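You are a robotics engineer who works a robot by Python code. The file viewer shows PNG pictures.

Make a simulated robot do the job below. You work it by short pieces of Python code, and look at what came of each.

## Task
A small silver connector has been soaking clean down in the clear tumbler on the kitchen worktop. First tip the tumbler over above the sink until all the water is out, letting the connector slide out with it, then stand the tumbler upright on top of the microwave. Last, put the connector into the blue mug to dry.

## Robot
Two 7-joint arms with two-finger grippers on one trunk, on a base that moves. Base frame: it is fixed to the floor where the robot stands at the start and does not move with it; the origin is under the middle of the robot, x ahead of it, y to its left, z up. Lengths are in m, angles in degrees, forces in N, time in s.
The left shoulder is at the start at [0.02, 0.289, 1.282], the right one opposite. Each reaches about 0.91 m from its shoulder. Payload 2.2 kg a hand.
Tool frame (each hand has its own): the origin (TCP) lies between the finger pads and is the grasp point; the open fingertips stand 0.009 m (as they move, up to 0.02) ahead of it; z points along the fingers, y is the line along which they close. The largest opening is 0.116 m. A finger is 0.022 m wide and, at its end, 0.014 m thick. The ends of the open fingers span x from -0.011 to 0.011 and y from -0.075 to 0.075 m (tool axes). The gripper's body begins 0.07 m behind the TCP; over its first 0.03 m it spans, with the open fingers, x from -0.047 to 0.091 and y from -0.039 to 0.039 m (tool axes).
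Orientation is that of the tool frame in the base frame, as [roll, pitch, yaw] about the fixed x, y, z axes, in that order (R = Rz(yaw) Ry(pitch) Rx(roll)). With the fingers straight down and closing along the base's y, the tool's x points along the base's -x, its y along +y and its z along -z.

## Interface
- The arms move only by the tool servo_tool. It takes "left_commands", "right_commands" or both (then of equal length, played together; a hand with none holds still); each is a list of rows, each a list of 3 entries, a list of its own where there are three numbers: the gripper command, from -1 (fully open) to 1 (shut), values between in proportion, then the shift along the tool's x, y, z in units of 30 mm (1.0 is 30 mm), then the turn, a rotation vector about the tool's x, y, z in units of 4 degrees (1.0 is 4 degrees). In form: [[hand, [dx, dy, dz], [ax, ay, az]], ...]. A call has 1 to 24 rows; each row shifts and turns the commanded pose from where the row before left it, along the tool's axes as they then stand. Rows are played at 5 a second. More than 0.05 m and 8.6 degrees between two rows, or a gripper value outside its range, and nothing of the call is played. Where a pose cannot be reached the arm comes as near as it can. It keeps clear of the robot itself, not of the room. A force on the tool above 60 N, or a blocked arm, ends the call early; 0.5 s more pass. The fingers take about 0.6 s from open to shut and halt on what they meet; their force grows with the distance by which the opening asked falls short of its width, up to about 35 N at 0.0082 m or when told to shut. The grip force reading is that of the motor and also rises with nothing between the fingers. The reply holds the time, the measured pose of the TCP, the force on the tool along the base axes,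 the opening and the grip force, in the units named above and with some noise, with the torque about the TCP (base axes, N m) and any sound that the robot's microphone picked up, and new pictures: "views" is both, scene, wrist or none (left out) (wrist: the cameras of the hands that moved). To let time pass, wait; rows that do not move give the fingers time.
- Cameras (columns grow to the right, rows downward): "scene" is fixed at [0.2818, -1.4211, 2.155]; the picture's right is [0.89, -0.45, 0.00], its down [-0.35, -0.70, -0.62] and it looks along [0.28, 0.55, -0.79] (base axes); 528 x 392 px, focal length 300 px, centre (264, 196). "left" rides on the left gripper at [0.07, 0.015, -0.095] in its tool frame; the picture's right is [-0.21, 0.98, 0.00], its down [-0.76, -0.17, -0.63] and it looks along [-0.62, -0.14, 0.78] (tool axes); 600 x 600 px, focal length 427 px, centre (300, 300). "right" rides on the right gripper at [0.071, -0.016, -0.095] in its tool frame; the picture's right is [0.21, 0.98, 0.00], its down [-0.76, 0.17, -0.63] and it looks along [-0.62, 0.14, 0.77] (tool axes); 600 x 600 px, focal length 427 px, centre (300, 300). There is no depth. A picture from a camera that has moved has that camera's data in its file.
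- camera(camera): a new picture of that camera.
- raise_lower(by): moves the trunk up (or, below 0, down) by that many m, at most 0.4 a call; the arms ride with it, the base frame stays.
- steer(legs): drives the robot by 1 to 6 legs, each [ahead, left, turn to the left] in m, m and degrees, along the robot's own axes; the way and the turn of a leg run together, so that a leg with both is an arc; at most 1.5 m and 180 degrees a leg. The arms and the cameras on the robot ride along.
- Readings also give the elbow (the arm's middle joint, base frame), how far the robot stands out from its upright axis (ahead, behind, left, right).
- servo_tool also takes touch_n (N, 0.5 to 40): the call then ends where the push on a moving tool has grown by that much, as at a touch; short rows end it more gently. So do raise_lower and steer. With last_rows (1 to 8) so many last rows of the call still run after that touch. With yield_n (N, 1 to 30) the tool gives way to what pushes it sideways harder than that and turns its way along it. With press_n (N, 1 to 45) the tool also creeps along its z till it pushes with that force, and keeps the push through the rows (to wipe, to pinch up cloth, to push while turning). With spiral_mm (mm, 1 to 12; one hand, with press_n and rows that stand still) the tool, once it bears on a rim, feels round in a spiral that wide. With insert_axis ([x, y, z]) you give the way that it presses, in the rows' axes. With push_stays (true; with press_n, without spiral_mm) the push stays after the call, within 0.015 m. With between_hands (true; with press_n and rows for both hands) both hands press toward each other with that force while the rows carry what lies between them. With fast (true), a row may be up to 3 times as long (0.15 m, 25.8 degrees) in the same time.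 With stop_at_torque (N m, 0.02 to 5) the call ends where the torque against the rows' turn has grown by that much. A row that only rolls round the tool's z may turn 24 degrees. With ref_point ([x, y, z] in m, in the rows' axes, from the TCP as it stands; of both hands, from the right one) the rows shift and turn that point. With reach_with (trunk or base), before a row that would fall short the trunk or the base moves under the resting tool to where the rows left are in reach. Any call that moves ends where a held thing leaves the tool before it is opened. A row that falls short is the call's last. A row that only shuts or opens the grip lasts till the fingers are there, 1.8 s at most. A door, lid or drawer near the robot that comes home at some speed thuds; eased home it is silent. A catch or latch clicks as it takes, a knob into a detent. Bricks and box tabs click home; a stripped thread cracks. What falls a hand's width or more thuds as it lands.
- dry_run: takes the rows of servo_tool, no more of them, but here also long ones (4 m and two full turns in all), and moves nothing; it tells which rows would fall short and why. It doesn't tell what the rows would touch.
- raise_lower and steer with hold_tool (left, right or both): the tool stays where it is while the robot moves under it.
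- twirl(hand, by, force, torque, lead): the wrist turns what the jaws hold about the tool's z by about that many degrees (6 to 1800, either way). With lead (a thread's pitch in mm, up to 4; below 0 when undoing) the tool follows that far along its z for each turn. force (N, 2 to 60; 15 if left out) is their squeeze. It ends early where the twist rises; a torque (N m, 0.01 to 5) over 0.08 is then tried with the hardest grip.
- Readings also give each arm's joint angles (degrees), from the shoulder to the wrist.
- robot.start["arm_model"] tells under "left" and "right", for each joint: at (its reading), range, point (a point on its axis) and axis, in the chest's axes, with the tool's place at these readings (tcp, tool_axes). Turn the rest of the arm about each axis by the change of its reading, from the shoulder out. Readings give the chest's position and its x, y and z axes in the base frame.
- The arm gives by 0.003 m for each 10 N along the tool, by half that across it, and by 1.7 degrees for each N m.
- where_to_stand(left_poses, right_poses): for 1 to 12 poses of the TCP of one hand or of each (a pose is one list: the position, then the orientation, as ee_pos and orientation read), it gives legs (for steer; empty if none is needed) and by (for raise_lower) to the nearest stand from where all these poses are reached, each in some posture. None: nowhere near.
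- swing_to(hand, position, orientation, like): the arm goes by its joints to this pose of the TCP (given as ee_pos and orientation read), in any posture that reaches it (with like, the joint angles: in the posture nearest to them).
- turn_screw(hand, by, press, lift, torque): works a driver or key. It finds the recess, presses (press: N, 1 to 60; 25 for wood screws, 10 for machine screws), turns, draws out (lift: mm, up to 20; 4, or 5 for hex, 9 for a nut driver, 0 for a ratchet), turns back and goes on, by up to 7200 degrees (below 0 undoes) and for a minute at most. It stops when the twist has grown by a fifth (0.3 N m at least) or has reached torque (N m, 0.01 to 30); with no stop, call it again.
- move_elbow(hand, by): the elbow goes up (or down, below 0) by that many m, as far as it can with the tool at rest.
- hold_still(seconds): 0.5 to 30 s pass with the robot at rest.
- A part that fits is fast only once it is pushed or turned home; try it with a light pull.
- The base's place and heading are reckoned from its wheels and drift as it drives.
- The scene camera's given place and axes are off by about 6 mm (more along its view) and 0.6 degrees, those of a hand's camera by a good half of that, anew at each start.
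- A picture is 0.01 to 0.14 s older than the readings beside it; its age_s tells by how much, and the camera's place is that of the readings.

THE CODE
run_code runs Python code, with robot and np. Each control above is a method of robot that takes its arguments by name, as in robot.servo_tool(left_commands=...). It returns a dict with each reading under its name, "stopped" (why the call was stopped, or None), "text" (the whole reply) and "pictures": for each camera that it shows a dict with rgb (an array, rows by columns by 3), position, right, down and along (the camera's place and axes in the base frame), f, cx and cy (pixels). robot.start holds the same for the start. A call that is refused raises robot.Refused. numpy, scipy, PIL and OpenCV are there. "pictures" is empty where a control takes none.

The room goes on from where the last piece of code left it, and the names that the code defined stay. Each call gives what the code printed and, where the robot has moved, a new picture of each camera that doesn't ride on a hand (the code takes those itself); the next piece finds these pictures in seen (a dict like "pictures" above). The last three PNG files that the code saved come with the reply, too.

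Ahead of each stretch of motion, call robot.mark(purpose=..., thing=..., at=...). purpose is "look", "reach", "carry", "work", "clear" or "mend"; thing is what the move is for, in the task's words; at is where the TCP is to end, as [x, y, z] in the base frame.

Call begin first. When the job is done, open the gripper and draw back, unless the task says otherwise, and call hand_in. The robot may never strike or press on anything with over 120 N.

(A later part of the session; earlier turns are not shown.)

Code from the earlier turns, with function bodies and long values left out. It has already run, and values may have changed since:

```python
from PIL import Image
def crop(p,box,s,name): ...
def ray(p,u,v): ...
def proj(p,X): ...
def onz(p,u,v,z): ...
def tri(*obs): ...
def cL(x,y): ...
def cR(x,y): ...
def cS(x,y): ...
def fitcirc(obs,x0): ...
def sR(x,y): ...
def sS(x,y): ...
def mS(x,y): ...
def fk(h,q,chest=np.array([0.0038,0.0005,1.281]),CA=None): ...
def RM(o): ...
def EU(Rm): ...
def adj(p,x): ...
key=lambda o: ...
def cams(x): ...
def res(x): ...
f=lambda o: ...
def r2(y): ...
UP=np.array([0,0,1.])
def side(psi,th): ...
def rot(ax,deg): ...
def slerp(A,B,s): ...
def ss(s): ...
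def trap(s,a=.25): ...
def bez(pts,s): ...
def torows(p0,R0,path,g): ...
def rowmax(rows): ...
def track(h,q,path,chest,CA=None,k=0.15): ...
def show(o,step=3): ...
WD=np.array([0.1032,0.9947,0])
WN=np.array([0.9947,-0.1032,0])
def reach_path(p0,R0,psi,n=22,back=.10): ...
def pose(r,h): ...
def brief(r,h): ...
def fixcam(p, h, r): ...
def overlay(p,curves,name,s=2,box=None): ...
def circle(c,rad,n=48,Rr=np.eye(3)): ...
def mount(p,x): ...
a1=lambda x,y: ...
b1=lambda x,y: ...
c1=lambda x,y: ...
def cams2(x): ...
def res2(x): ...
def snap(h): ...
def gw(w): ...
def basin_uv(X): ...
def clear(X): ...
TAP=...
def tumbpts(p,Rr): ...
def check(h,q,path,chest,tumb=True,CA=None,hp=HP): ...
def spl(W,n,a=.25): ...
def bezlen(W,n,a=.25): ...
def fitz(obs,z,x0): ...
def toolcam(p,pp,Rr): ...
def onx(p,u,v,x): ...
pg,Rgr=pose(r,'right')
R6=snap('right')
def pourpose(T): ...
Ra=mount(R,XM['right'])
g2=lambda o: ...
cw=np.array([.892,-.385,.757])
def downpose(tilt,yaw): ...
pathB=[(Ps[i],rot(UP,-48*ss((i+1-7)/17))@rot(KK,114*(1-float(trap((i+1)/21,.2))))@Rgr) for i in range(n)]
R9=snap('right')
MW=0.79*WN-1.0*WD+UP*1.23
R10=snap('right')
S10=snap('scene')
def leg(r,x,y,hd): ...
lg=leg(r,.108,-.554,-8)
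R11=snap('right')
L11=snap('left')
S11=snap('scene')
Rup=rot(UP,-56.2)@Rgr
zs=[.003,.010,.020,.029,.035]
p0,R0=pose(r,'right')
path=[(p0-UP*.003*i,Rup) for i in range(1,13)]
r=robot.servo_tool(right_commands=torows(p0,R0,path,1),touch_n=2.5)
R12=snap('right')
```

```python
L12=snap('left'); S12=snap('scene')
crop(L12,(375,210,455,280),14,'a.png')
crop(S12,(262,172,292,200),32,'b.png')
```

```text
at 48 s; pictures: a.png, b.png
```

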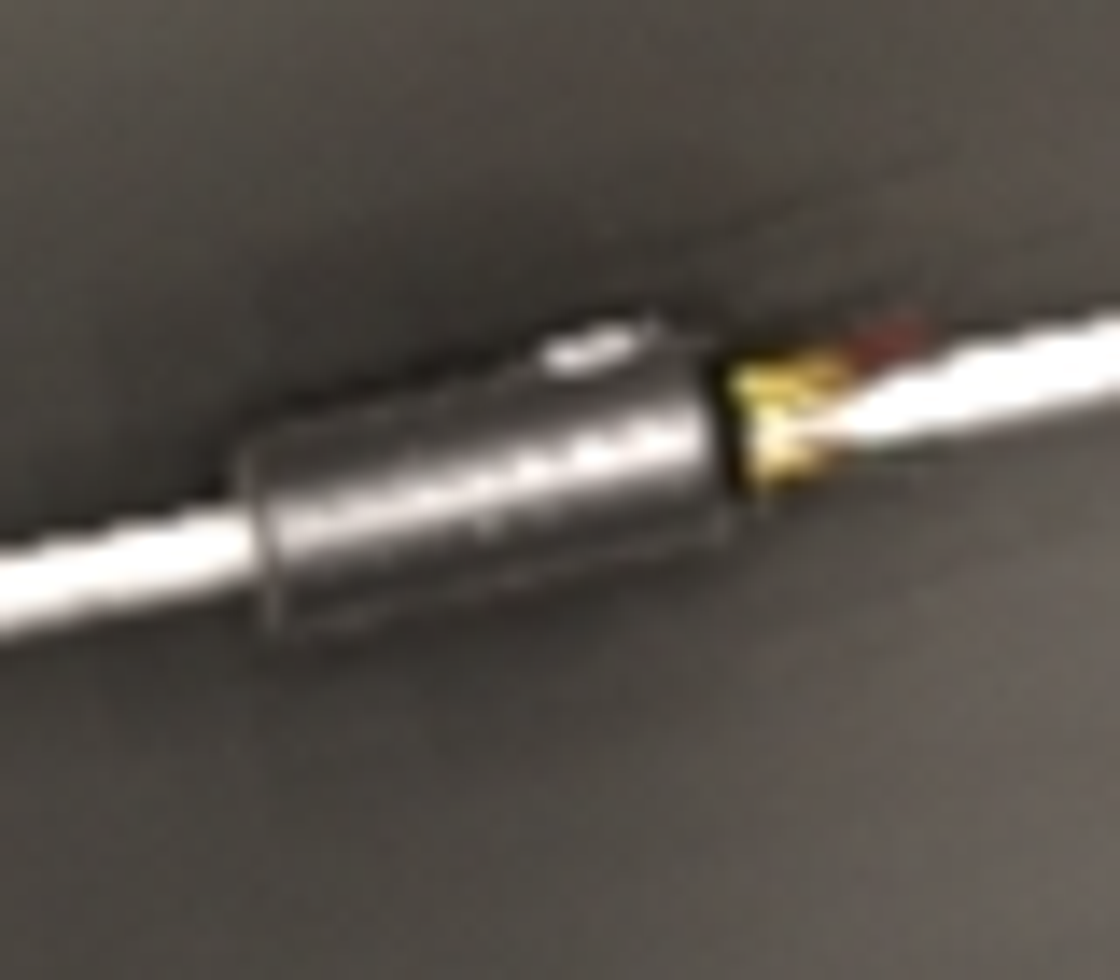

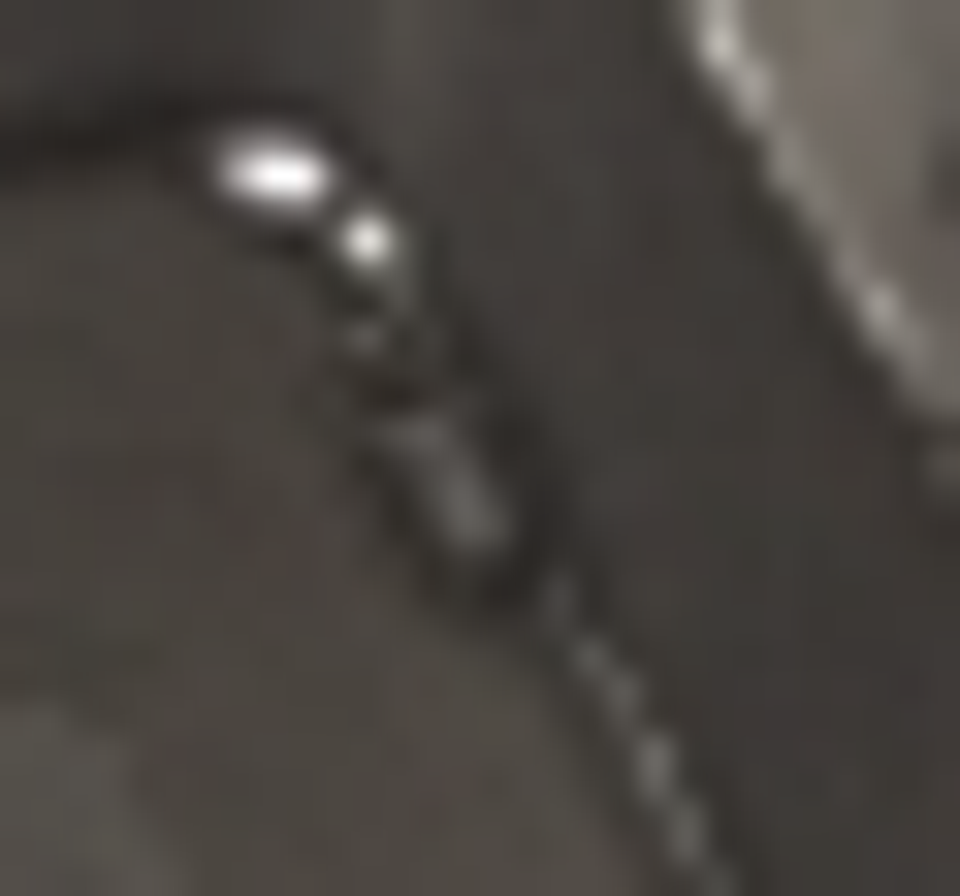

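```python
def ns(X): X=np.asarray(X); return np.round([X@WN,X@WD,X[2]],4)
def W(n_,s_,z_): return n_*WN+s_*WD+z_*UP
cl_=lambda x,y:(L12,375+x/14,210+y/14)
print('drain',ns(onz(L11,312,159,.743)), 'ring',[ns(onz(L11,u/2,v/2,.743)) for u,v in [(543,320),(705,315),(622,238),(625,400)]])
print('barrel',[ns(onz(*cl_(*q),.753)) for q in [(255,540),(715,430),(235,445),(275,635),(690,335),(735,530),(930,335)]])
print('tri centre',[ns(tri(cl_(485,485),(S12,262+455/32,172+505/32))[0]),tri(cl_(485,485),(S12,262+455/32,172+505/32))[1]])
for nm,qs,z in [('back fillet',[(520,555),(700,515),(920,466)],.748),('right fillet',[(170,190),(260,360),(340,510)],.748),('left fillet',[(1022,100),(1012,350)],.748),('back rim',[(420,775),(700,730),(1040,667)],.915),('right rim',[(215,685),(260,740)],.915),('front',[(250,0)],.748)]:
    print(nm,[ns(onz(L11,u/2,v/2,z)) for u,v in qs])
for nm,qs,z in [('S left rim',[(235,378),(630,282)],.915),('S left floor',[(270,548),(600,452)],.748),('S right rim',[(440,885),(880,740)],.915),('S front rim',[(205,420),(360,845)],.915),('S back rim',[(700,330),(905,680)],.915),('S back fillet',[(700,540),(820,758)],.748)]:
    print(nm,[ns(onz(*g2(sS(*q)),z)) for q in qs])
print('R6 front fillet',[ns(onz(R6,u/1.5,v/1.5,.748)) for u,v in [(135,20),(128,200)]])
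print('R9 front fillet',[ns(onz(R9,u/1.5,v/1.5,.748)) for u,v in [(45,20),(160,230)]])
print('R9 back',[ns(onz(R9,u/1.5,v/1.5,.748)) for u,v in [(820,390),(890,365)]])
print('R back',[ns(onz(Ra,x/3.5,150+y/3.5,.748)) for x,y in [(260,645),(660,735),(745,650),(795,470)]])
print(ns(np.array(r['left_ee_pos'])),ns(TAP[0]))
```

```text
drain [ 0.8029 -0.3825  0.743 ] ring [array([ 0.7923, -0.4271,  0.743 ]), array([ 0.8128, -0.3378,  0.743 ]), array([ 0.7603, -0.3733,  0.743 ]), array([ 0.852 , -0.3937,  0.743 ])]
barrel [array([ 0.9381, -0.3086,  0.753 ]), array([ 0.9369, -0.267 ,  0.753 ]), array([ 0.9275, -0.3091,  0.753 ]), array([ 0.949, -0.308,  0.753]), array([ 0.9263, -0.2685,  0.753 ]), array([ 0.9481, -0.266 ,  0.753 ]), array([ 0.9317, -0.2478,  0.753 ])]
tri centre [array([ 0.9305, -0.2901,  0.7559]), [[-2.0, -2.9], [0.4, -0.6]]]
back fillet [array([ 0.943 , -0.4895,  0.748 ]), array([ 0.9421, -0.3648,  0.748 ]), array([ 0.9411, -0.2236,  0.748 ])]
right fillet [array([ 0.6777, -0.5901,  0.748 ]), array([ 0.7715, -0.5911,  0.748 ]), array([ 0.8781, -0.5919,  0.748 ])]
left fillet [array([ 0.7458, -0.1717,  0.748 ]), array([ 0.8759, -0.1707,  0.748 ])]
back rim [array([ 0.9575, -0.5402,  0.915 ]), array([ 0.961 , -0.3844,  0.915 ]), array([ 0.9589, -0.2143,  0.915 ])]
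right rim [array([ 0.8659, -0.612 ,  0.915 ]), array([ 0.9088, -0.6108,  0.915 ])]
front [array([ 0.6164, -0.5107,  0.748 ])]
S left rim [array([ 0.6219, -0.1575,  0.915 ]), array([ 0.9249, -0.1649,  0.915 ])]
S left floor [array([ 0.6244, -0.1788,  0.748 ]), array([ 0.898 , -0.1748,  0.748 ])]
S right rim [array([ 0.6237, -0.6174,  0.915 ]), array([ 0.9207, -0.6134,  0.915 ])]
S front rim [array([ 0.5909, -0.1902,  0.915 ]), array([ 0.5868, -0.5725,  0.915 ])]
S back rim [array([ 0.9545, -0.2303,  0.915 ]), array([ 0.9563, -0.5756,  0.915 ])]
S back fillet [array([ 0.9375, -0.2882,  0.748 ]), array([ 0.9396, -0.5092,  0.748 ])]
R6 front fillet [array([ 0.6   , -0.2743,  0.748 ]), array([ 0.6008, -0.326 ,  0.748 ])]
R9 front fillet [array([ 0.6004, -0.4007,  0.748 ]), array([ 0.6072, -0.4865,  0.748 ])]
R9 back [array([ 0.9364, -0.5511,  0.748 ]), array([ 0.938 , -0.5084,  0.748 ])]
R back [array([ 0.9389, -0.4171,  0.748 ]), array([ 0.9401, -0.2074,  0.748 ]), array([ 0.861 , -0.1759,  0.748 ]), array([ 0.7366, -0.1772,  0.748 ])]
[ 0.6866 -0.3699  1.1203] [ 0.8119 -0.3923  1.11  ]
at 48 s; pictures: none, as the robot has not moved
```

```python
p0,R0=pose(r,'right')
p1=p0-UP*.001; pe=p1-R0[:,2]*.19+UP*.01
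n=11
path=[(p1,R0)]*3+[(bez([p1,p1-R0[:,2]*.09,pe],float(trap(i/n,.35))),R0) for i in range(1,n+1)]
g=[1,gw(.095),gw(.105)]+[-1]*n
robot.mark(purpose='clear',thing='clear tumbler',at=pe.tolist())
r=robot.servo_tool(right_commands=torows(p0,R0,path,g)); brief(r,'right')
R13=snap('right'); overlay(R13,[circle([.676,-1.080,1.18],.035),circle([.676,-1.080,1.269],.0393)],'a.png',s=1.5)
S13=snap('scene'); crop(S13,(220,190,440,392),4,'b.png')
```

```text
t 52.4 stopped None | pos [0.5051, -1.1492, 1.2852] [179.2, -76.5, 23.2] F [0.1, 0.0, 0.7] M [-0.01, 0.04, -0.05] w 0.114 0.0 q [171.0, 91.9, 49.6, 100.4, -61.3, -56.4, 162.3] el [0.0597, -1.203, 1.1194] chest [0.1148, -0.5578, 1.1079] [0.1116, -0.553, -8.2]
at 52 s; pictures: scene, a.png, b.png
```

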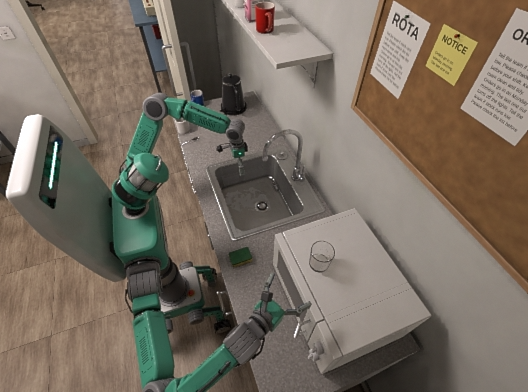

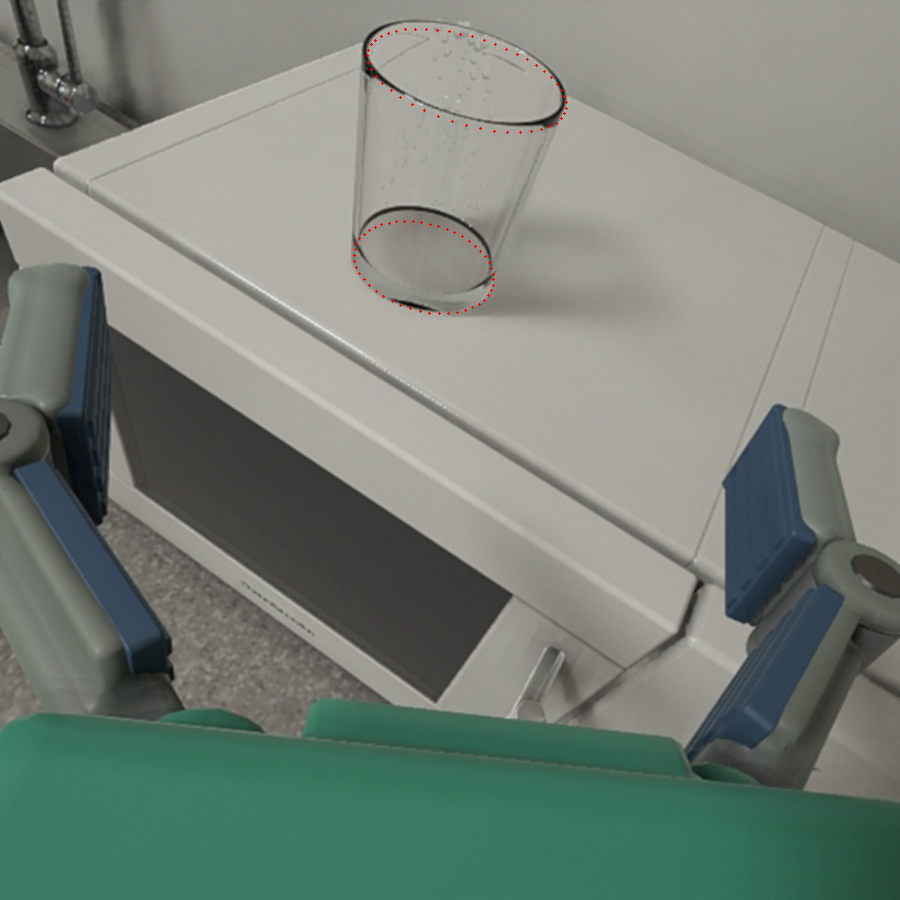

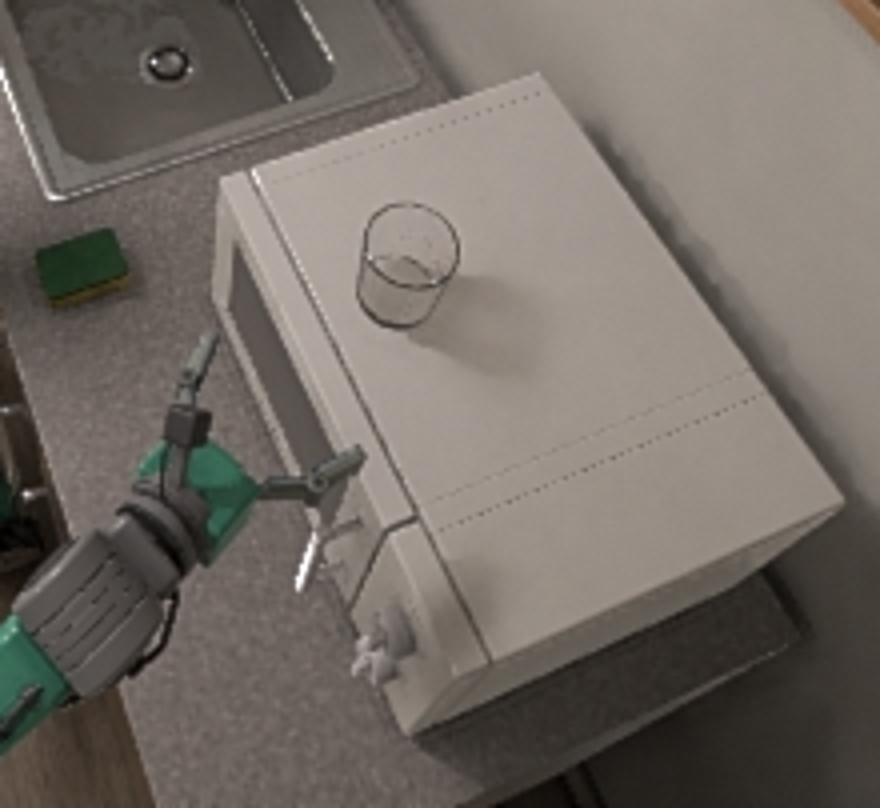

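```python
ZF=.743
YW=np.degrees(np.arctan2(WN[1],WN[0]))
CC=W(.935,-.278,.7525); RL=downpose(30,YW); GL=CC-RL[:,2]*.014; pre=GL-RL[:,2]*.055
p0,R0=pose(r,'left')
n=18
Ps=bezlen([p0,W(.70,-.33,1.0),pre-RL[:,2]*.13,pre],n,.3)
path=[(Ps[i],slerp(R0,RL,float(trap((i+1)/(n-2),.3)))) for i in range(n)]
HP2=np.array([[x,y,z] for x in(-.011,.011) for y in(-.055,.055) for z in(.018,)]+[[x,y,-.03] for x in(-.013,.013) for y in(-.066,.066)]+[[x,y,z] for x in(-.05,.095) for y in(-.04,.04) for z in(-.07,-.11)]+[[x,y,z] for x in(-.05,.05) for y in(-.05,.05) for z in(-.15,-.25)])
def chestof(r): return np.array(r['chest position']),np.array(r['chest axes']).T
ch,CA=chestof(r); CA=rot(UP,r['robot x, y, heading'][2])
print(fk('left',r['left_joint angles'],ch,CA)[0],p0)
cc,o=check('left',r['left_joint angles'],path+[(GL,RL)],ch,tumb=False,CA=CA,hp=HP2)
for (pn,Rn),c,oo in list(zip(path+[(GL,RL)],cc,o))[::2]: print(ns(pn),c.round(3),oo[0].round(0),ns(oo[2]))
g=[-1+(gw(.082)+1)*float(ss((i+1)/10)) for i in range(n)]
rows=torows(p0,R0,path,gw(.082)); print(rowmax(rows))
print(robot.dry_run(left_commands=torows(p0,R0,path+[(GL,RL)],gw(.082)))['text'])
```

```text
[ 0.6411 -0.4365  1.1232] [ 0.6447 -0.4386  1.1203]
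[ 0.6869 -0.3688  1.1176] [0.204 0.371 1.    0.067 0.   ] [150.  12.  30.  88. -25. -71.  30.] [ 0.404  -0.2042  1.407 ]
[ 0.691  -0.3614  1.0961] [0.188 0.349 1.    0.064 0.   ] [149.  14.  31.  92. -30. -67.  33.] [ 0.409  -0.1898  1.4006]
[ 0.7064 -0.346   1.0554] [0.165 0.309 1.    0.054 0.   ] [146.  16.  29.  96. -37. -58.  37.] [ 0.42   -0.1754  1.3887]
[ 0.738  -0.3259  1.0061] [0.131 0.263 1.    0.042 0.   ] [142.  18.  27.  97. -45. -48.  40.] [ 0.4416 -0.1682  1.368 ]
[ 0.7767 -0.308   0.9607] [0.096 0.225 1.    0.036 0.   ] [136.  17.  24.  95. -52. -39.  43.] [ 0.4669 -0.1694  1.3421]
[ 0.8182 -0.2933  0.9164] [0.071 0.183 1.    0.049 0.   ] [129.  16.  21.  90. -58. -30.  46.] [ 0.4936 -0.1781  1.3108]
[ 0.8589 -0.2829  0.8709] [0.057 0.135 1.    0.052 0.   ] [121.  14.  18.  83. -62. -23.  49.] [ 0.5203 -0.1907  1.2705]
[ 0.8867 -0.2787  0.8342] [0.04  0.104 1.    0.06  0.   ] [115.  13.  18.  75. -63. -20.  49.] [ 0.5384 -0.1985  1.2318]
[ 0.8991 -0.278   0.8148] [0.028 0.092 1.    0.072 0.   ] [111.  13.  20.  71. -63. -21.  48.] [ 0.5462 -0.1989  1.2079]
[ 0.9281 -0.278   0.7646] [-0.162  0.071  1.     0.115  0.   ] [ 99.  13.  26.  56. -62. -24.  40.] [ 0.5593 -0.2028  1.1394]
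(np.float64(0.031204626723742235), np.float64(2.7042656828272364))
every row is in reach
at 52 s; pictures: scene
```

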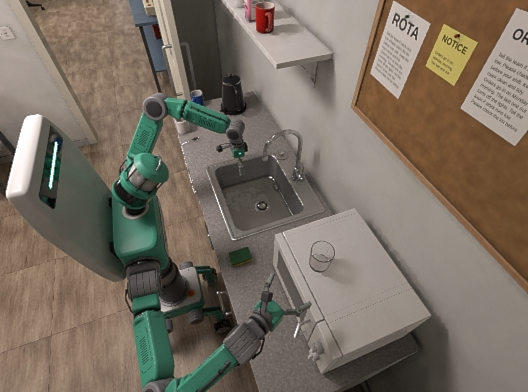

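```python
robot.mark(purpose='reach',thing='connector',at=GL.tolist())
r=robot.servo_tool(left_commands=rows); brief(r,'left')
L14=snap('left'); overlay(L14,[np.linspace(W(.935,-.3086,.7525),W(.935,-.248,.7525),13)],'a.png',s=2)
S14=snap('scene'); crop(S14,(200,120,320,230),8,'b.png')
```

```text
t 57.0 stopped None | pos [0.8669, -0.3682, 0.8141] [-179.7, 30.1, 174.4] F [-0.6, -0.7, -0.4] M [0.03, -0.01, 0.01] w 0.0815 0.1 q [112.9, 6.9, 9.9, 71.7, -43.3, -14.7, 36.6] el [0.5209, -0.2807, 1.2217] chest [0.1151, -0.5576, 1.109] [0.1117, -0.553, -8.2]
at 57 s; pictures: scene, a.png, b.png
```

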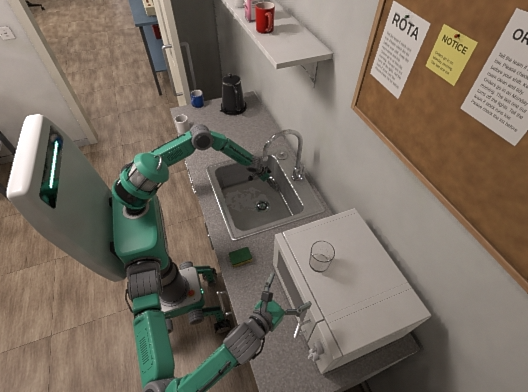

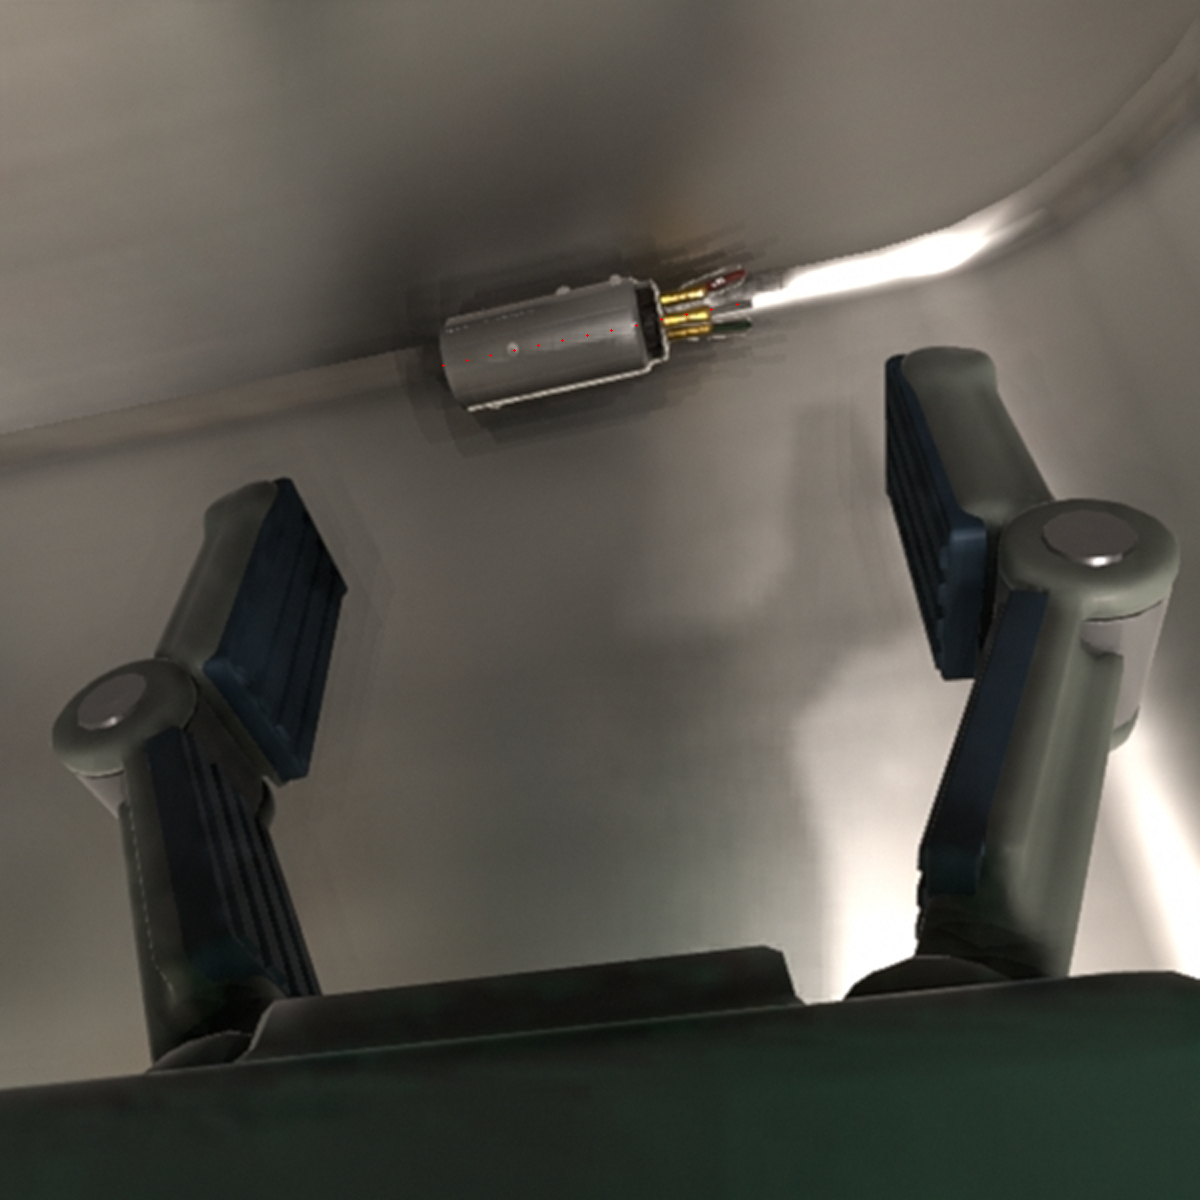

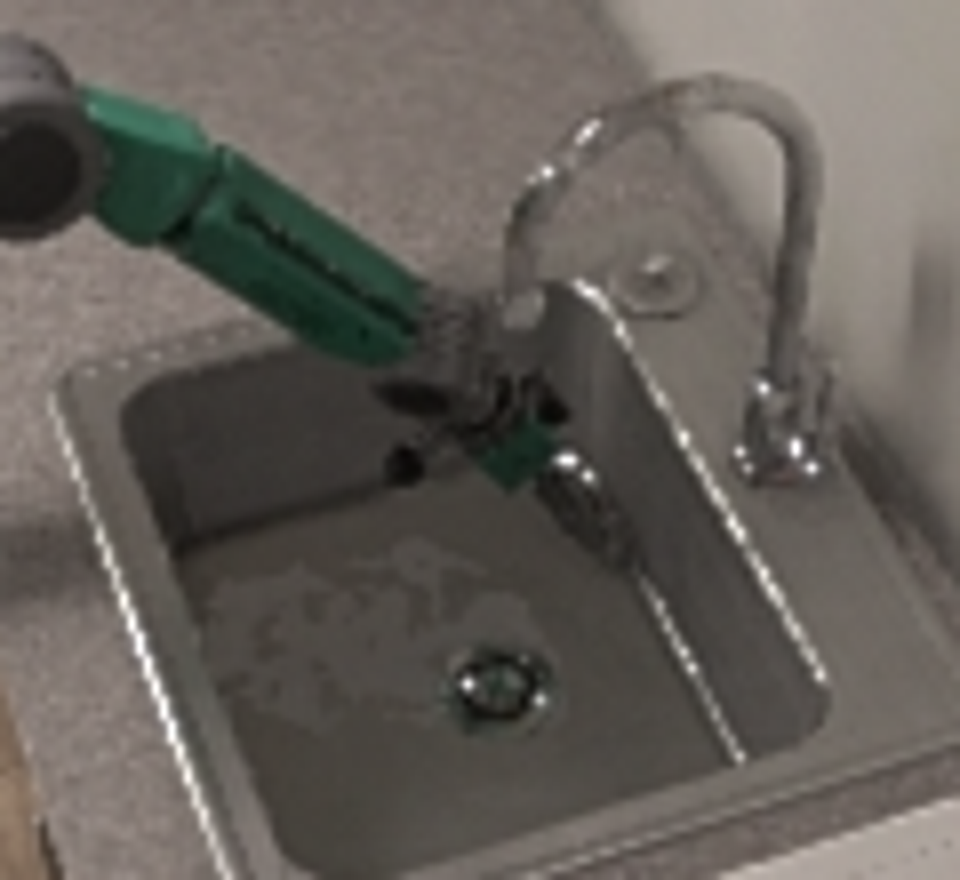

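```python
crop(L14,(200,110,400,230),6,'a.png')
p0,R0=pose(r,'left'); TL=toolcam(L14,p0,R0); print(TL['position'])
print('tips x=+11',onx(TL,288/2,479/2,.011),onx(TL,886/2,357/2,.011),'x=-11',onx(TL,347/2,590/2,-.011),onx(TL,886/2,492/2,-.011))
print('heels +11',onx(TL,222/2,660/2,.011),onx(TL,950/2,528/2,.011),'-11',onx(TL,305/2,775/2,-.011),onx(TL,942/2,675/2,-.011))
print('outer tip',onx(TL,208/2,510/2,.011),onx(TL,240/2,485/2,.011),onx(TL,992/2,362/2,.011),onx(TL,940/2,347/2,.011))
for nm,a,b in [('red',cl_(925,335),(L14,745/2,274/2)),('front',cl_(715,430),(L14,642/2,327/2)),('back',cl_(255,540),(L14,455/2,364/2))]:
    X,e=tri(a,b); print(nm,ns(X),e)
for zz in (.749,.7525,.756): print(zz,[ns(onz(L14,u/2,v/2,zz)) for u,v in [(455,364),(642,327),(660,323),(752,324),(745,274),(752,303)]])
print('fillet edges',[ns(onz(L14,u/2,v/2,.743)) for u,v in [(0,435),(200,392),(395,350),(800,268),(900,245)]])
```

```text
[ 0.0671  0.0149 -0.0961]
tips x=+11 [ 11.     -44.6429  14.5681] [11.     43.397  15.1805] x=-11 [-11.     -44.5416  14.6637] [-11.      43.2218  14.8628]
heels +11 [ 11.     -40.7066 -25.6801] [ 11.      39.4748 -24.6447] -11 [-11.     -41.017  -24.6651] [-11.      39.6351 -24.0854]
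outer tip [ 11.     -55.9534   9.8848] [ 11.     -52.8618  15.7395] [11.     54.9049  7.9694] [11.     50.5148 14.9365]
red [ 0.9388 -0.2454  0.7425] [[0.4, 0.0], [-1.4, -0.1]]
front [ 0.9378 -0.267   0.7514] [[-0.2, -0.1], [0.6, 0.3]]
back [ 0.9416 -0.3081  0.7479] [[-0.0, -0.0], [0.1, 0.1]]
0.749 [array([ 0.9401, -0.3077,  0.749 ]), array([ 0.9407, -0.2673,  0.749 ]), array([ 0.9406, -0.2635,  0.749 ]), array([ 0.9471, -0.2446,  0.749 ]), array([ 0.9314, -0.2458,  0.749 ]), array([ 0.9403, -0.2445,  0.749 ])]
0.7525 [array([ 0.9357, -0.3063,  0.7525]), array([ 0.9362, -0.2672,  0.7525]), array([ 0.9361, -0.2635,  0.7525]), array([ 0.9424, -0.2451,  0.7525]), array([ 0.9272, -0.2463,  0.7525]), array([ 0.9359, -0.2451,  0.7525])]
0.756 [array([ 0.9312, -0.3049,  0.756 ]), array([ 0.9317, -0.267 ,  0.756 ]), array([ 0.9317, -0.2634,  0.756 ]), array([ 0.9377, -0.2457,  0.756 ]), array([ 0.923 , -0.2468,  0.756 ]), array([ 0.9314, -0.2456,  0.756 ])]
fillet edges [array([ 0.9396, -0.4174,  0.743 ]), array([ 0.9393, -0.3668,  0.743 ]), array([ 0.9391, -0.3206,  0.743 ]), array([ 0.9402, -0.2337,  0.743 ]), array([ 0.9397, -0.2138,  0.743 ])]
at 57 s; pictures: a.png
```

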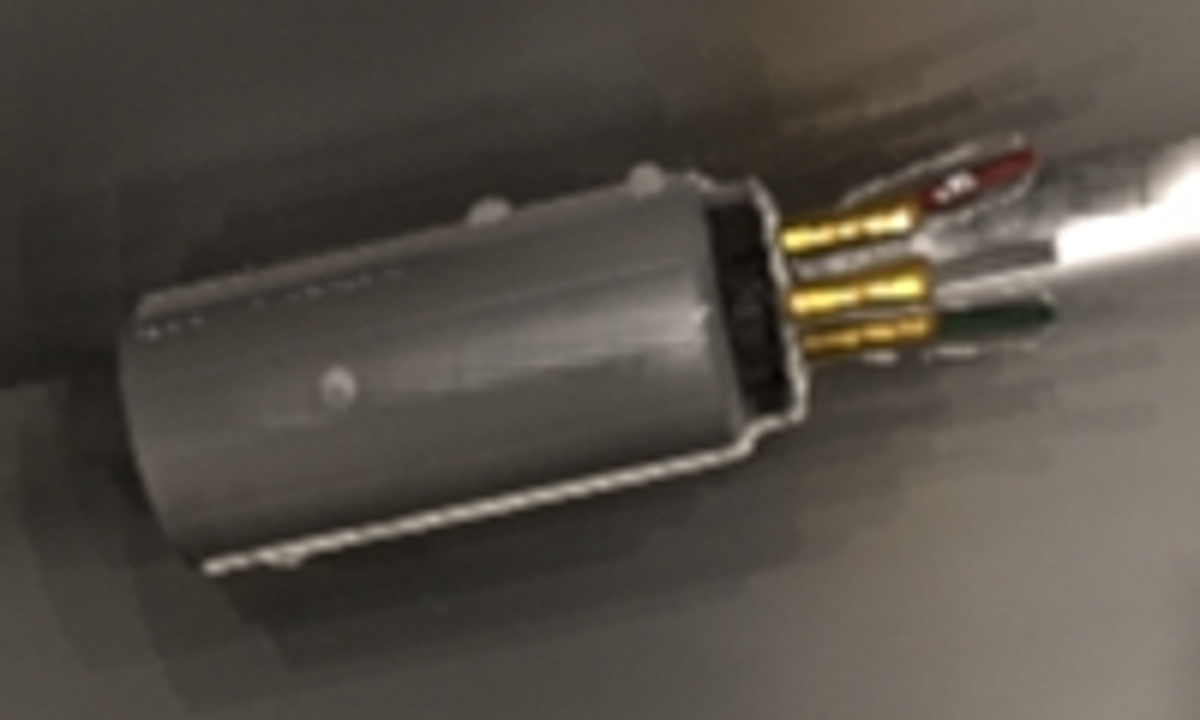

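```python
RL=downpose(26,YW); tipm=W(.9382,-.2755,.7473); GL=tipm-RL[:,2]*.0155
p0,R0=pose(r,'left')
pa=GL-RL[:,2]*.012
n=6
path=[(bez([p0,pa-RL[:,2]*.02,pa],float(trap(i/n,.35))),slerp(R0,RL,i/n)) for i in range(1,n+1)]
robot.mark(purpose='reach',thing='connector',at=GL.tolist())
r=robot.servo_tool(left_commands=torows(p0,R0,path,gw(.075))); brief(r,'left')
L15=snap('left'); p0,R0=pose(r,'left'); print(ns(p0),ns(pa))
for nm,a in [('front',(L14,642/2,327/2)),('back',(L14,455/2,364/2))]: print(nm,proj(L15,onz(*a,.751))*2)
overlay(L15,[np.linspace(W(.938,-.307,.751),W(.938,-.245,.751),13)],'a.png',s=2)
```

```text
t 58.6 stopped None | pos [0.8937, -0.3695, 0.7715] [-179.9, 26.0, 174.0] F [0.0, -0.5, 0.2] M [-0.01, 0.0, -0.02] w 0.0743 0.1 q [101.9, 9.5, 18.5, 55.5, -41.2, -25.3, 26.7] el [0.5335, -0.2736, 1.1558] chest [0.1153, -0.5575, 1.109] [0.1117, -0.553, -8.2]
[ 0.9271 -0.2753  0.7715] [ 0.9262 -0.2755  0.772 ]
front [639.1214 447.5268]
back [403.6141 490.7312]
at 59 s; pictures: scene, a.png
```

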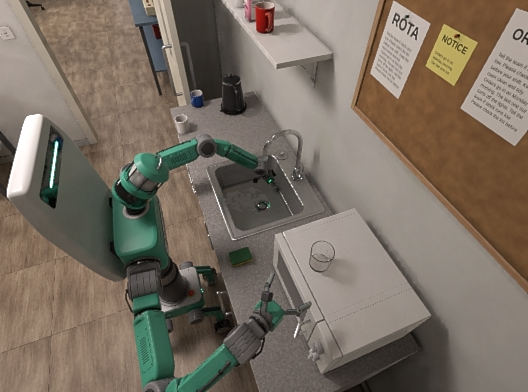

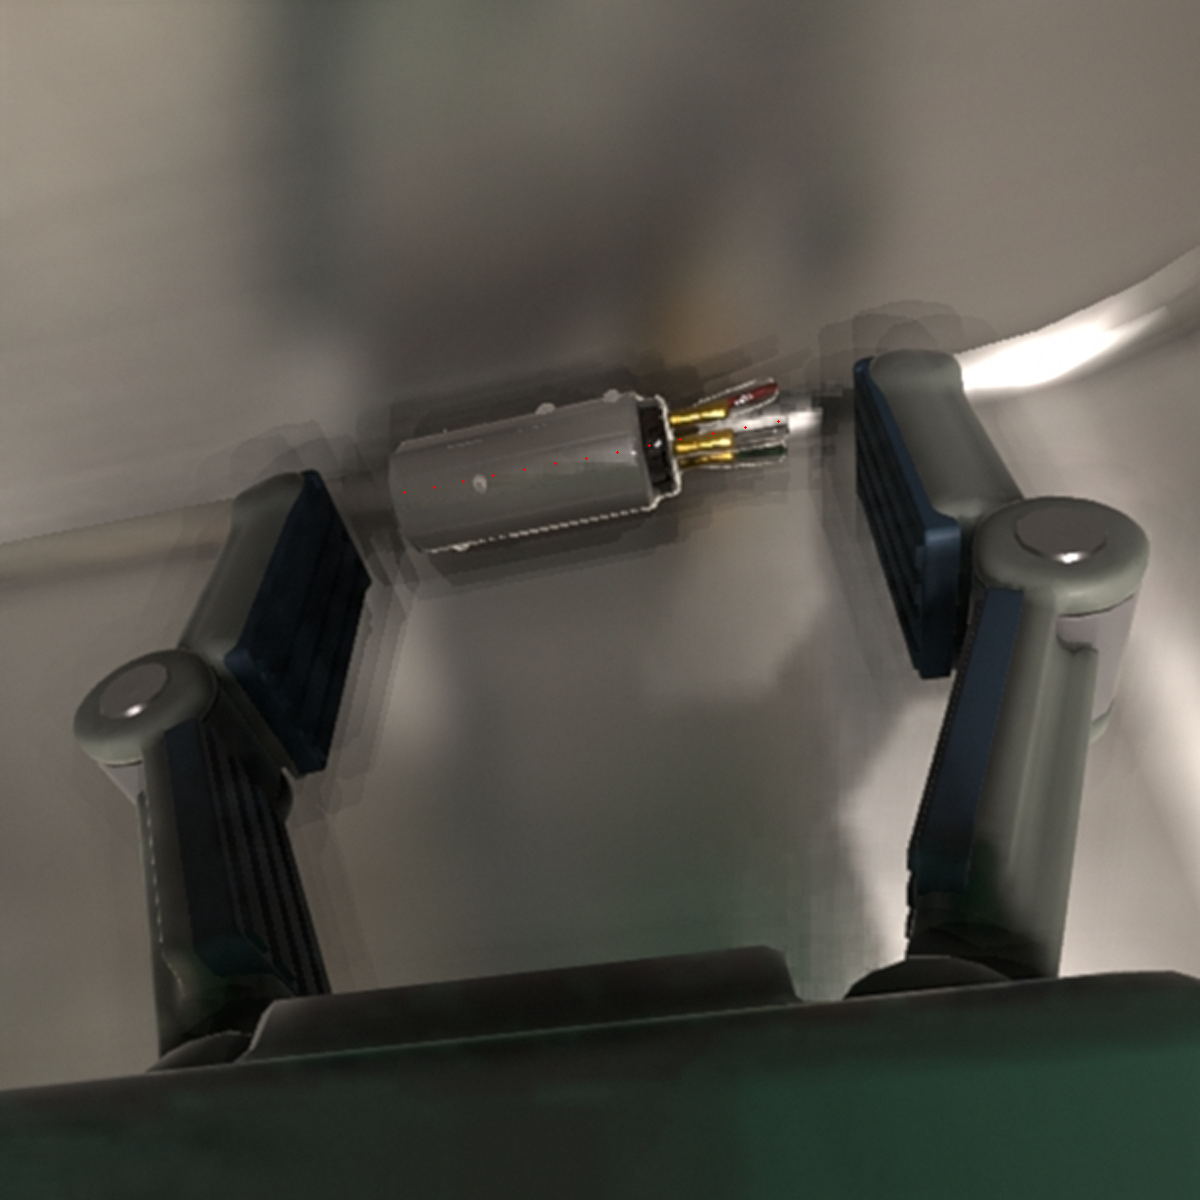

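```python
for nm,obs in [('front',[cl_(715,430),(L14,642/2,327/2),(L15,645/2,453/2)]),('back',[cl_(255,540),(L14,455/2,364/2),(L15,403/2,497/2)]),('red',[cl_(925,335),(L14,745/2,274/2),(L15,776/2,387/2)]),('green',[(L14,752/2,324/2),(L15,787/2,452/2)]),('white',[(L14,752/2,304/2),(L15,789/2,428/2)])]:
    X,e=tri(*obs); print(nm,ns(X),e)
path=[(pa+RL[:,2]*.0025*i,RL) for i in range(1,9)]
r=robot.servo_tool(left_commands=torows(p0,R0,path,gw(.075)),touch_n=2.0); brief(r,'left')
L16=snap('left'); p0,R0=pose(r,'left'); print(ns(p0),ns(GL))
crop(L16,(100,130,500,380),3,'a.png')
```

```text
front [ 0.9374 -0.2668  0.7522] [[0.0, -0.1], [1.1, 1.1], [-1.6, -1.2]]
back [ 0.9404 -0.3081  0.7495] [[0.1, -0.1], [-0.6, 1.7], [0.3, -1.9]]
red [ 0.9378 -0.2452  0.7441] [[0.9, -0.1], [-0.2, 1.1], [-3.2, -1.3]]
green [ 0.9257 -0.2467  0.7649] [[1.0, -0.3], [-1.3, 0.5]]
white [ 0.92   -0.2465  0.765 ] [[1.2, -0.5], [-1.6, 0.7]]
t 60.5 stopped stopped in row 7 (left hand): the force on the tool changed by as much as was asked; the commanded pose now lies on the row's line, as far along as the tool got | pos [0.8965, -0.3715, 0.7606] [180.0, 26.0, 174.1] F [-0.4, 0.2, 2.0] M [0.08, 0.0, 0.0] w 0.0743 0.3 q [99.5, 9.1, 19.2, 52.2, -40.7, -26.0, 25.6] el [0.5386, -0.2783, 1.1402] chest [0.115, -0.5578, 1.109] [0.1116, -0.553, -8.2]
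[ 0.9301 -0.277   0.7606] [ 0.9315 -0.2755  0.7612]
at 61 s; pictures: scene, a.png
```

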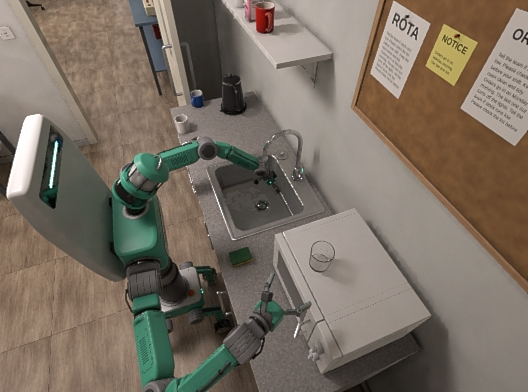

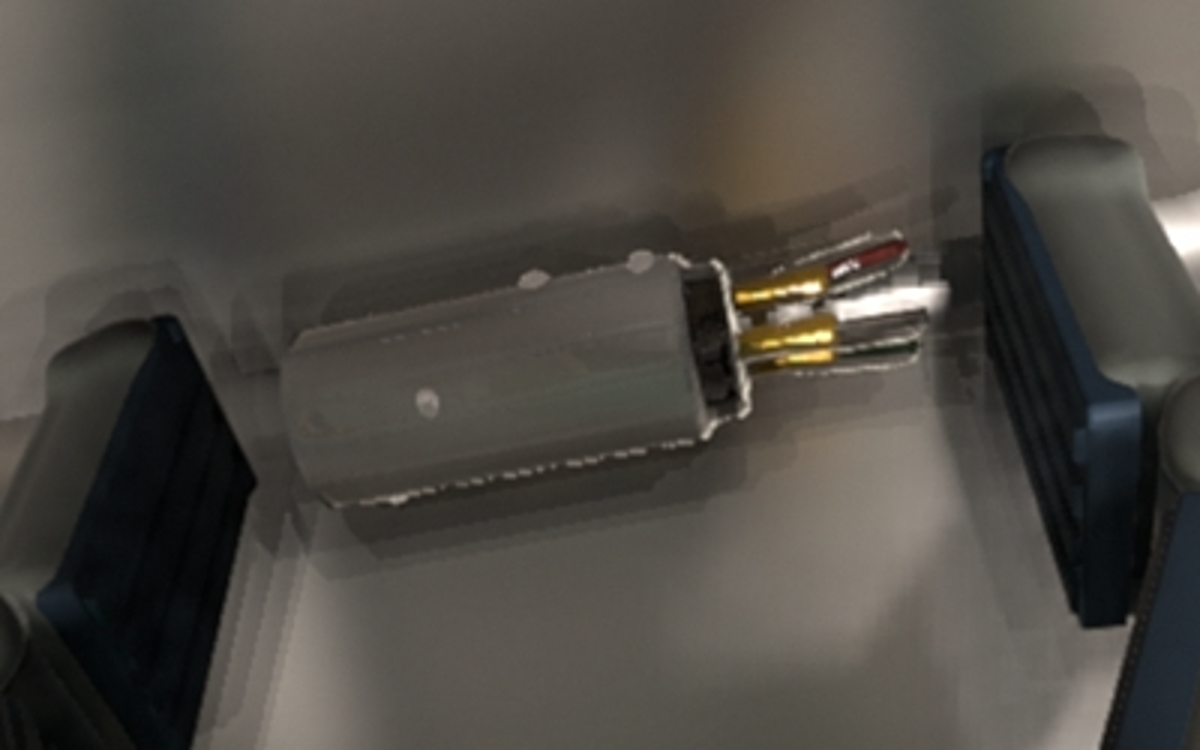

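```python
p1=p0+UP*.0013+WN*.0005+WD*.001
path=[(p1,R0)]*5
r=robot.servo_tool(left_commands=torows(p0,R0,path,[gw(.075),gw(.067),gw(.0595),gw(.0595),gw(.0595)])); brief(r,'left')
L17=snap('left'); p0,R0=pose(r,'left'); print(ns(p0))
crop(L17,(100,130,500,380),3,'a.png')
```

```text
t 62.6 stopped None | pos [0.8989, -0.3715, 0.7623] [-180.0, 25.8, 173.9] F [-1.5, -1.1, 0.4] M [-0.04, 0.03, -0.04] w 0.0594 4.5 q [99.4, 9.3, 19.6, 51.7, -40.6, -26.6, 24.8] el [0.5367, -0.2764, 1.1378] chest [0.1149, -0.5578, 1.109] [0.1116, -0.553, -8.2]
[ 0.9325 -0.2768  0.7623]
at 63 s; pictures: scene, a.png
```

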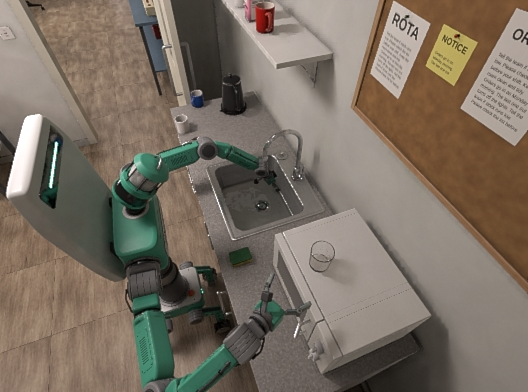

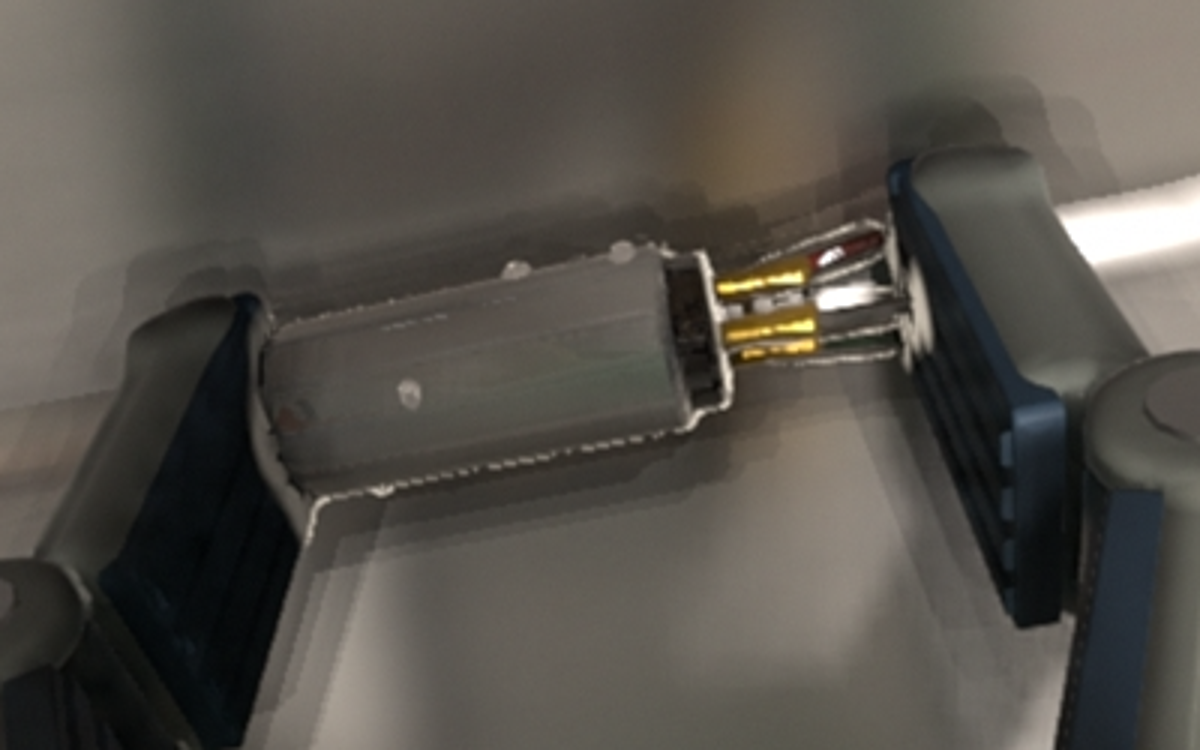

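```python
p0,R0=pose(r,'left')
cax=np.array([-.0005,0,.0117])
c0=p0+R0@cax; c1=W(.83,-.277,.7518); RV=downpose(0,YW)
n=12
Cs=bezlen([c0,c0+UP*.010-WN*.015,c1+UP*.014+WN*.005,c1],n,.35)
path=[]
for i in range(n):
    Rn=slerp(R0,RV,float(ss((i+1-2)/(n-3)))); path.append((Cs[i]-Rn@cax,Rn))
ch,_=chestof(r); cc,o=check('left',r['left_joint angles'],path,ch,tumb=False,CA=CA,hp=HP2[8:])
print(cc.min(0),rowmax(torows(p0,R0,path,0)))
robot.mark(purpose='work',thing='connector',at=path[-1][0].tolist())
r=robot.servo_tool(left_commands=torows(p0,R0,path,gw(.0595))); brief(r,'left')
L18=snap('left'); p0,R0=pose(r,'left'); print(ns(p0))
Image.fromarray(L18['rgb']).resize((1200,1200),Image.BICUBIC).save('a.png')
```

```text
[-0.0691  0.06    1.      0.104   0.    ] (np.float64(0.013588492942974631), np.float64(4.282403326276726))
t 65.4 stopped None | pos [0.7966, -0.3612, 0.7641] [179.7, 0.1, 174.4] F [-0.2, -1.0, 2.3] M [-0.03, 0.03, 0.0] w 0.0594 3.6 q [103.7, 12.0, 22.7, 58.9, -33.1, -50.5, 19.0] el [0.534, -0.258, 1.1654] chest [0.1149, -0.5576, 1.109] [0.1117, -0.553, -8.2]
[ 0.8297 -0.2771  0.7641]
at 65 s; pictures: scene, a.png
```

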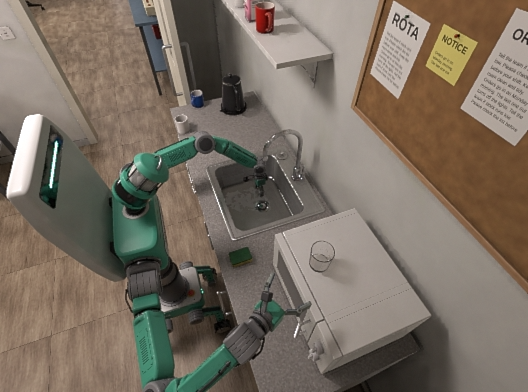

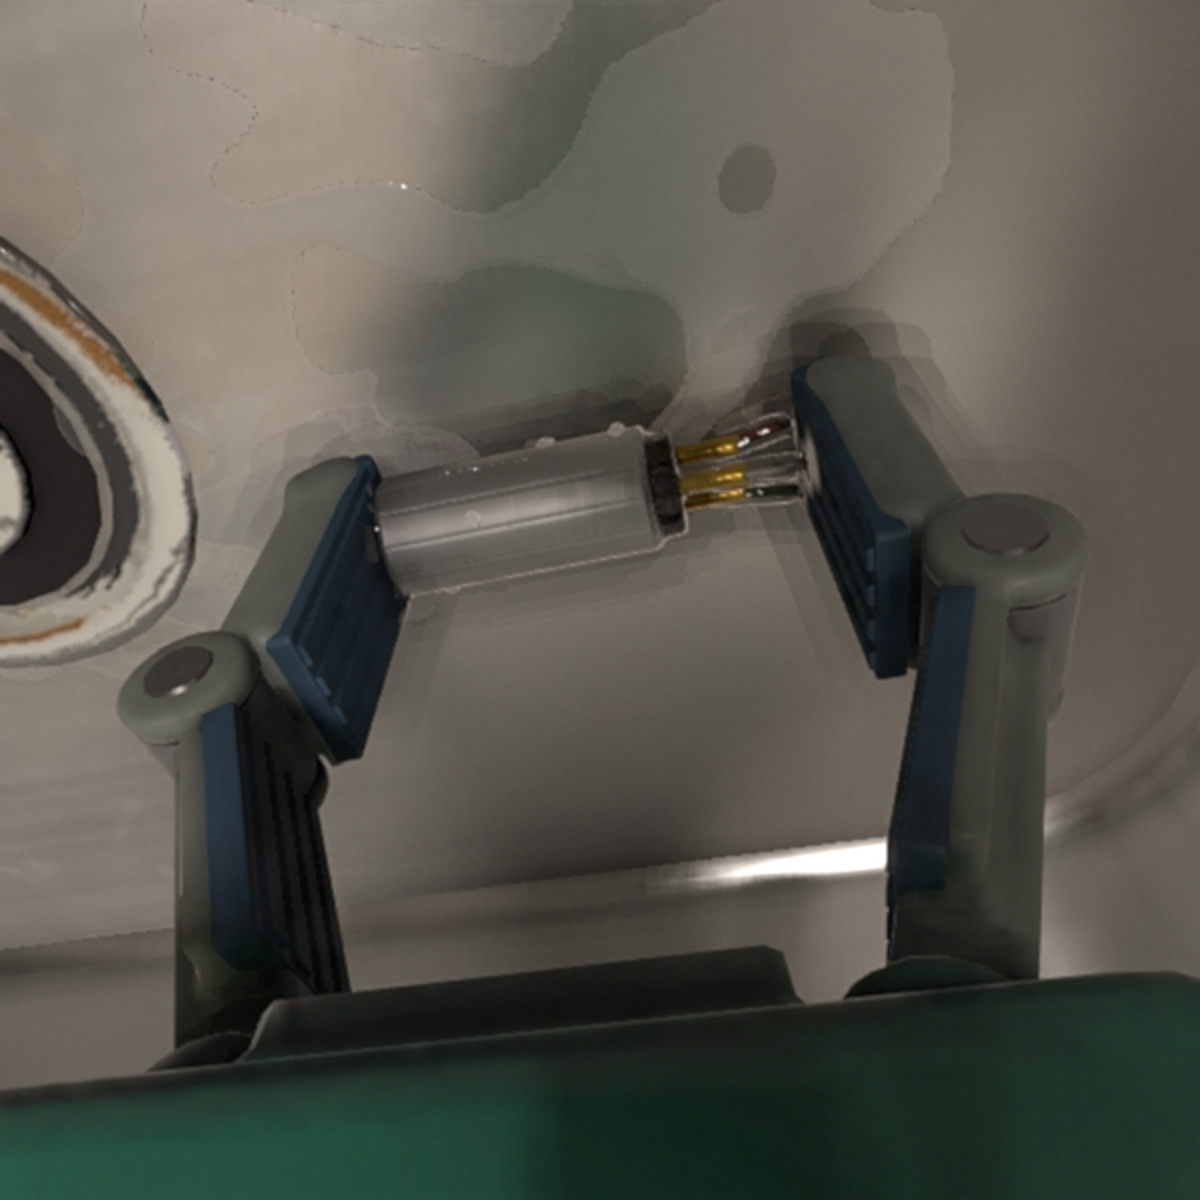

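```python
p0,R0=pose(r,'left')
RX=downpose(0,YW+90); hov=W(.83,-.280,.788); G2=W(.83,-.280,.7605)
path=[(p0,R0)]*3+[(p0+UP*.005,R0),(p0+UP*.014,R0)]
n=14
for i in range(1,n+1):
    path.append((bez([p0+UP*.014,p0+UP*.034,hov+UP*.004,hov],i/n),slerp(R0,RX,float(trap(i/n,.2)))))
g=[gw(.064),gw(.070),gw(.075),gw(.075),gw(.075)]+[gw(.075)]*6+[gw(.05)]*8
rows=torows(p0,R0,path,g); print(rowmax(rows)); d=robot.dry_run(left_commands=rows)['text']; print(d)
cc,o=check('left',r['left_joint angles'],path,ch,tumb=False,CA=CA,hp=HP2[4:]); print(cc.min(0))
assert 'every row' in d
robot.mark(purpose='reach',thing='connector',at=G2.tolist())
r=robot.servo_tool(left_commands=rows); brief(r,'left')
L19=snap('left'); p0,R0=pose(r,'left'); print(ns(p0))
overlay(L19,[np.linspace(W(.83,-.307,.752),W(.83,-.245,.752),13)],'a.png',s=2)
```

```text
(np.float64(0.00900000000000001), np.float64(8.006869559317664))
every row is in reach
[0.0483 0.0785 1.     0.0695 0.    ]
t 70.1 stopped None | pos [0.7953, -0.3636, 0.7864] [-179.6, -0.2, -96.3] F [-0.8, 0.5, -0.1] M [-0.01, 0.02, 0.03] w 0.0496 0.3 q [109.0, 4.5, 7.6, 61.2, -11.2, -47.9, 97.7] el [0.5297, -0.2966, 1.1944] chest [0.1154, -0.5579, 1.1053] [0.1116, -0.553, -8.2]
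[ 0.8286 -0.2796  0.7864]
at 70 s; pictures: scene, a.png
```

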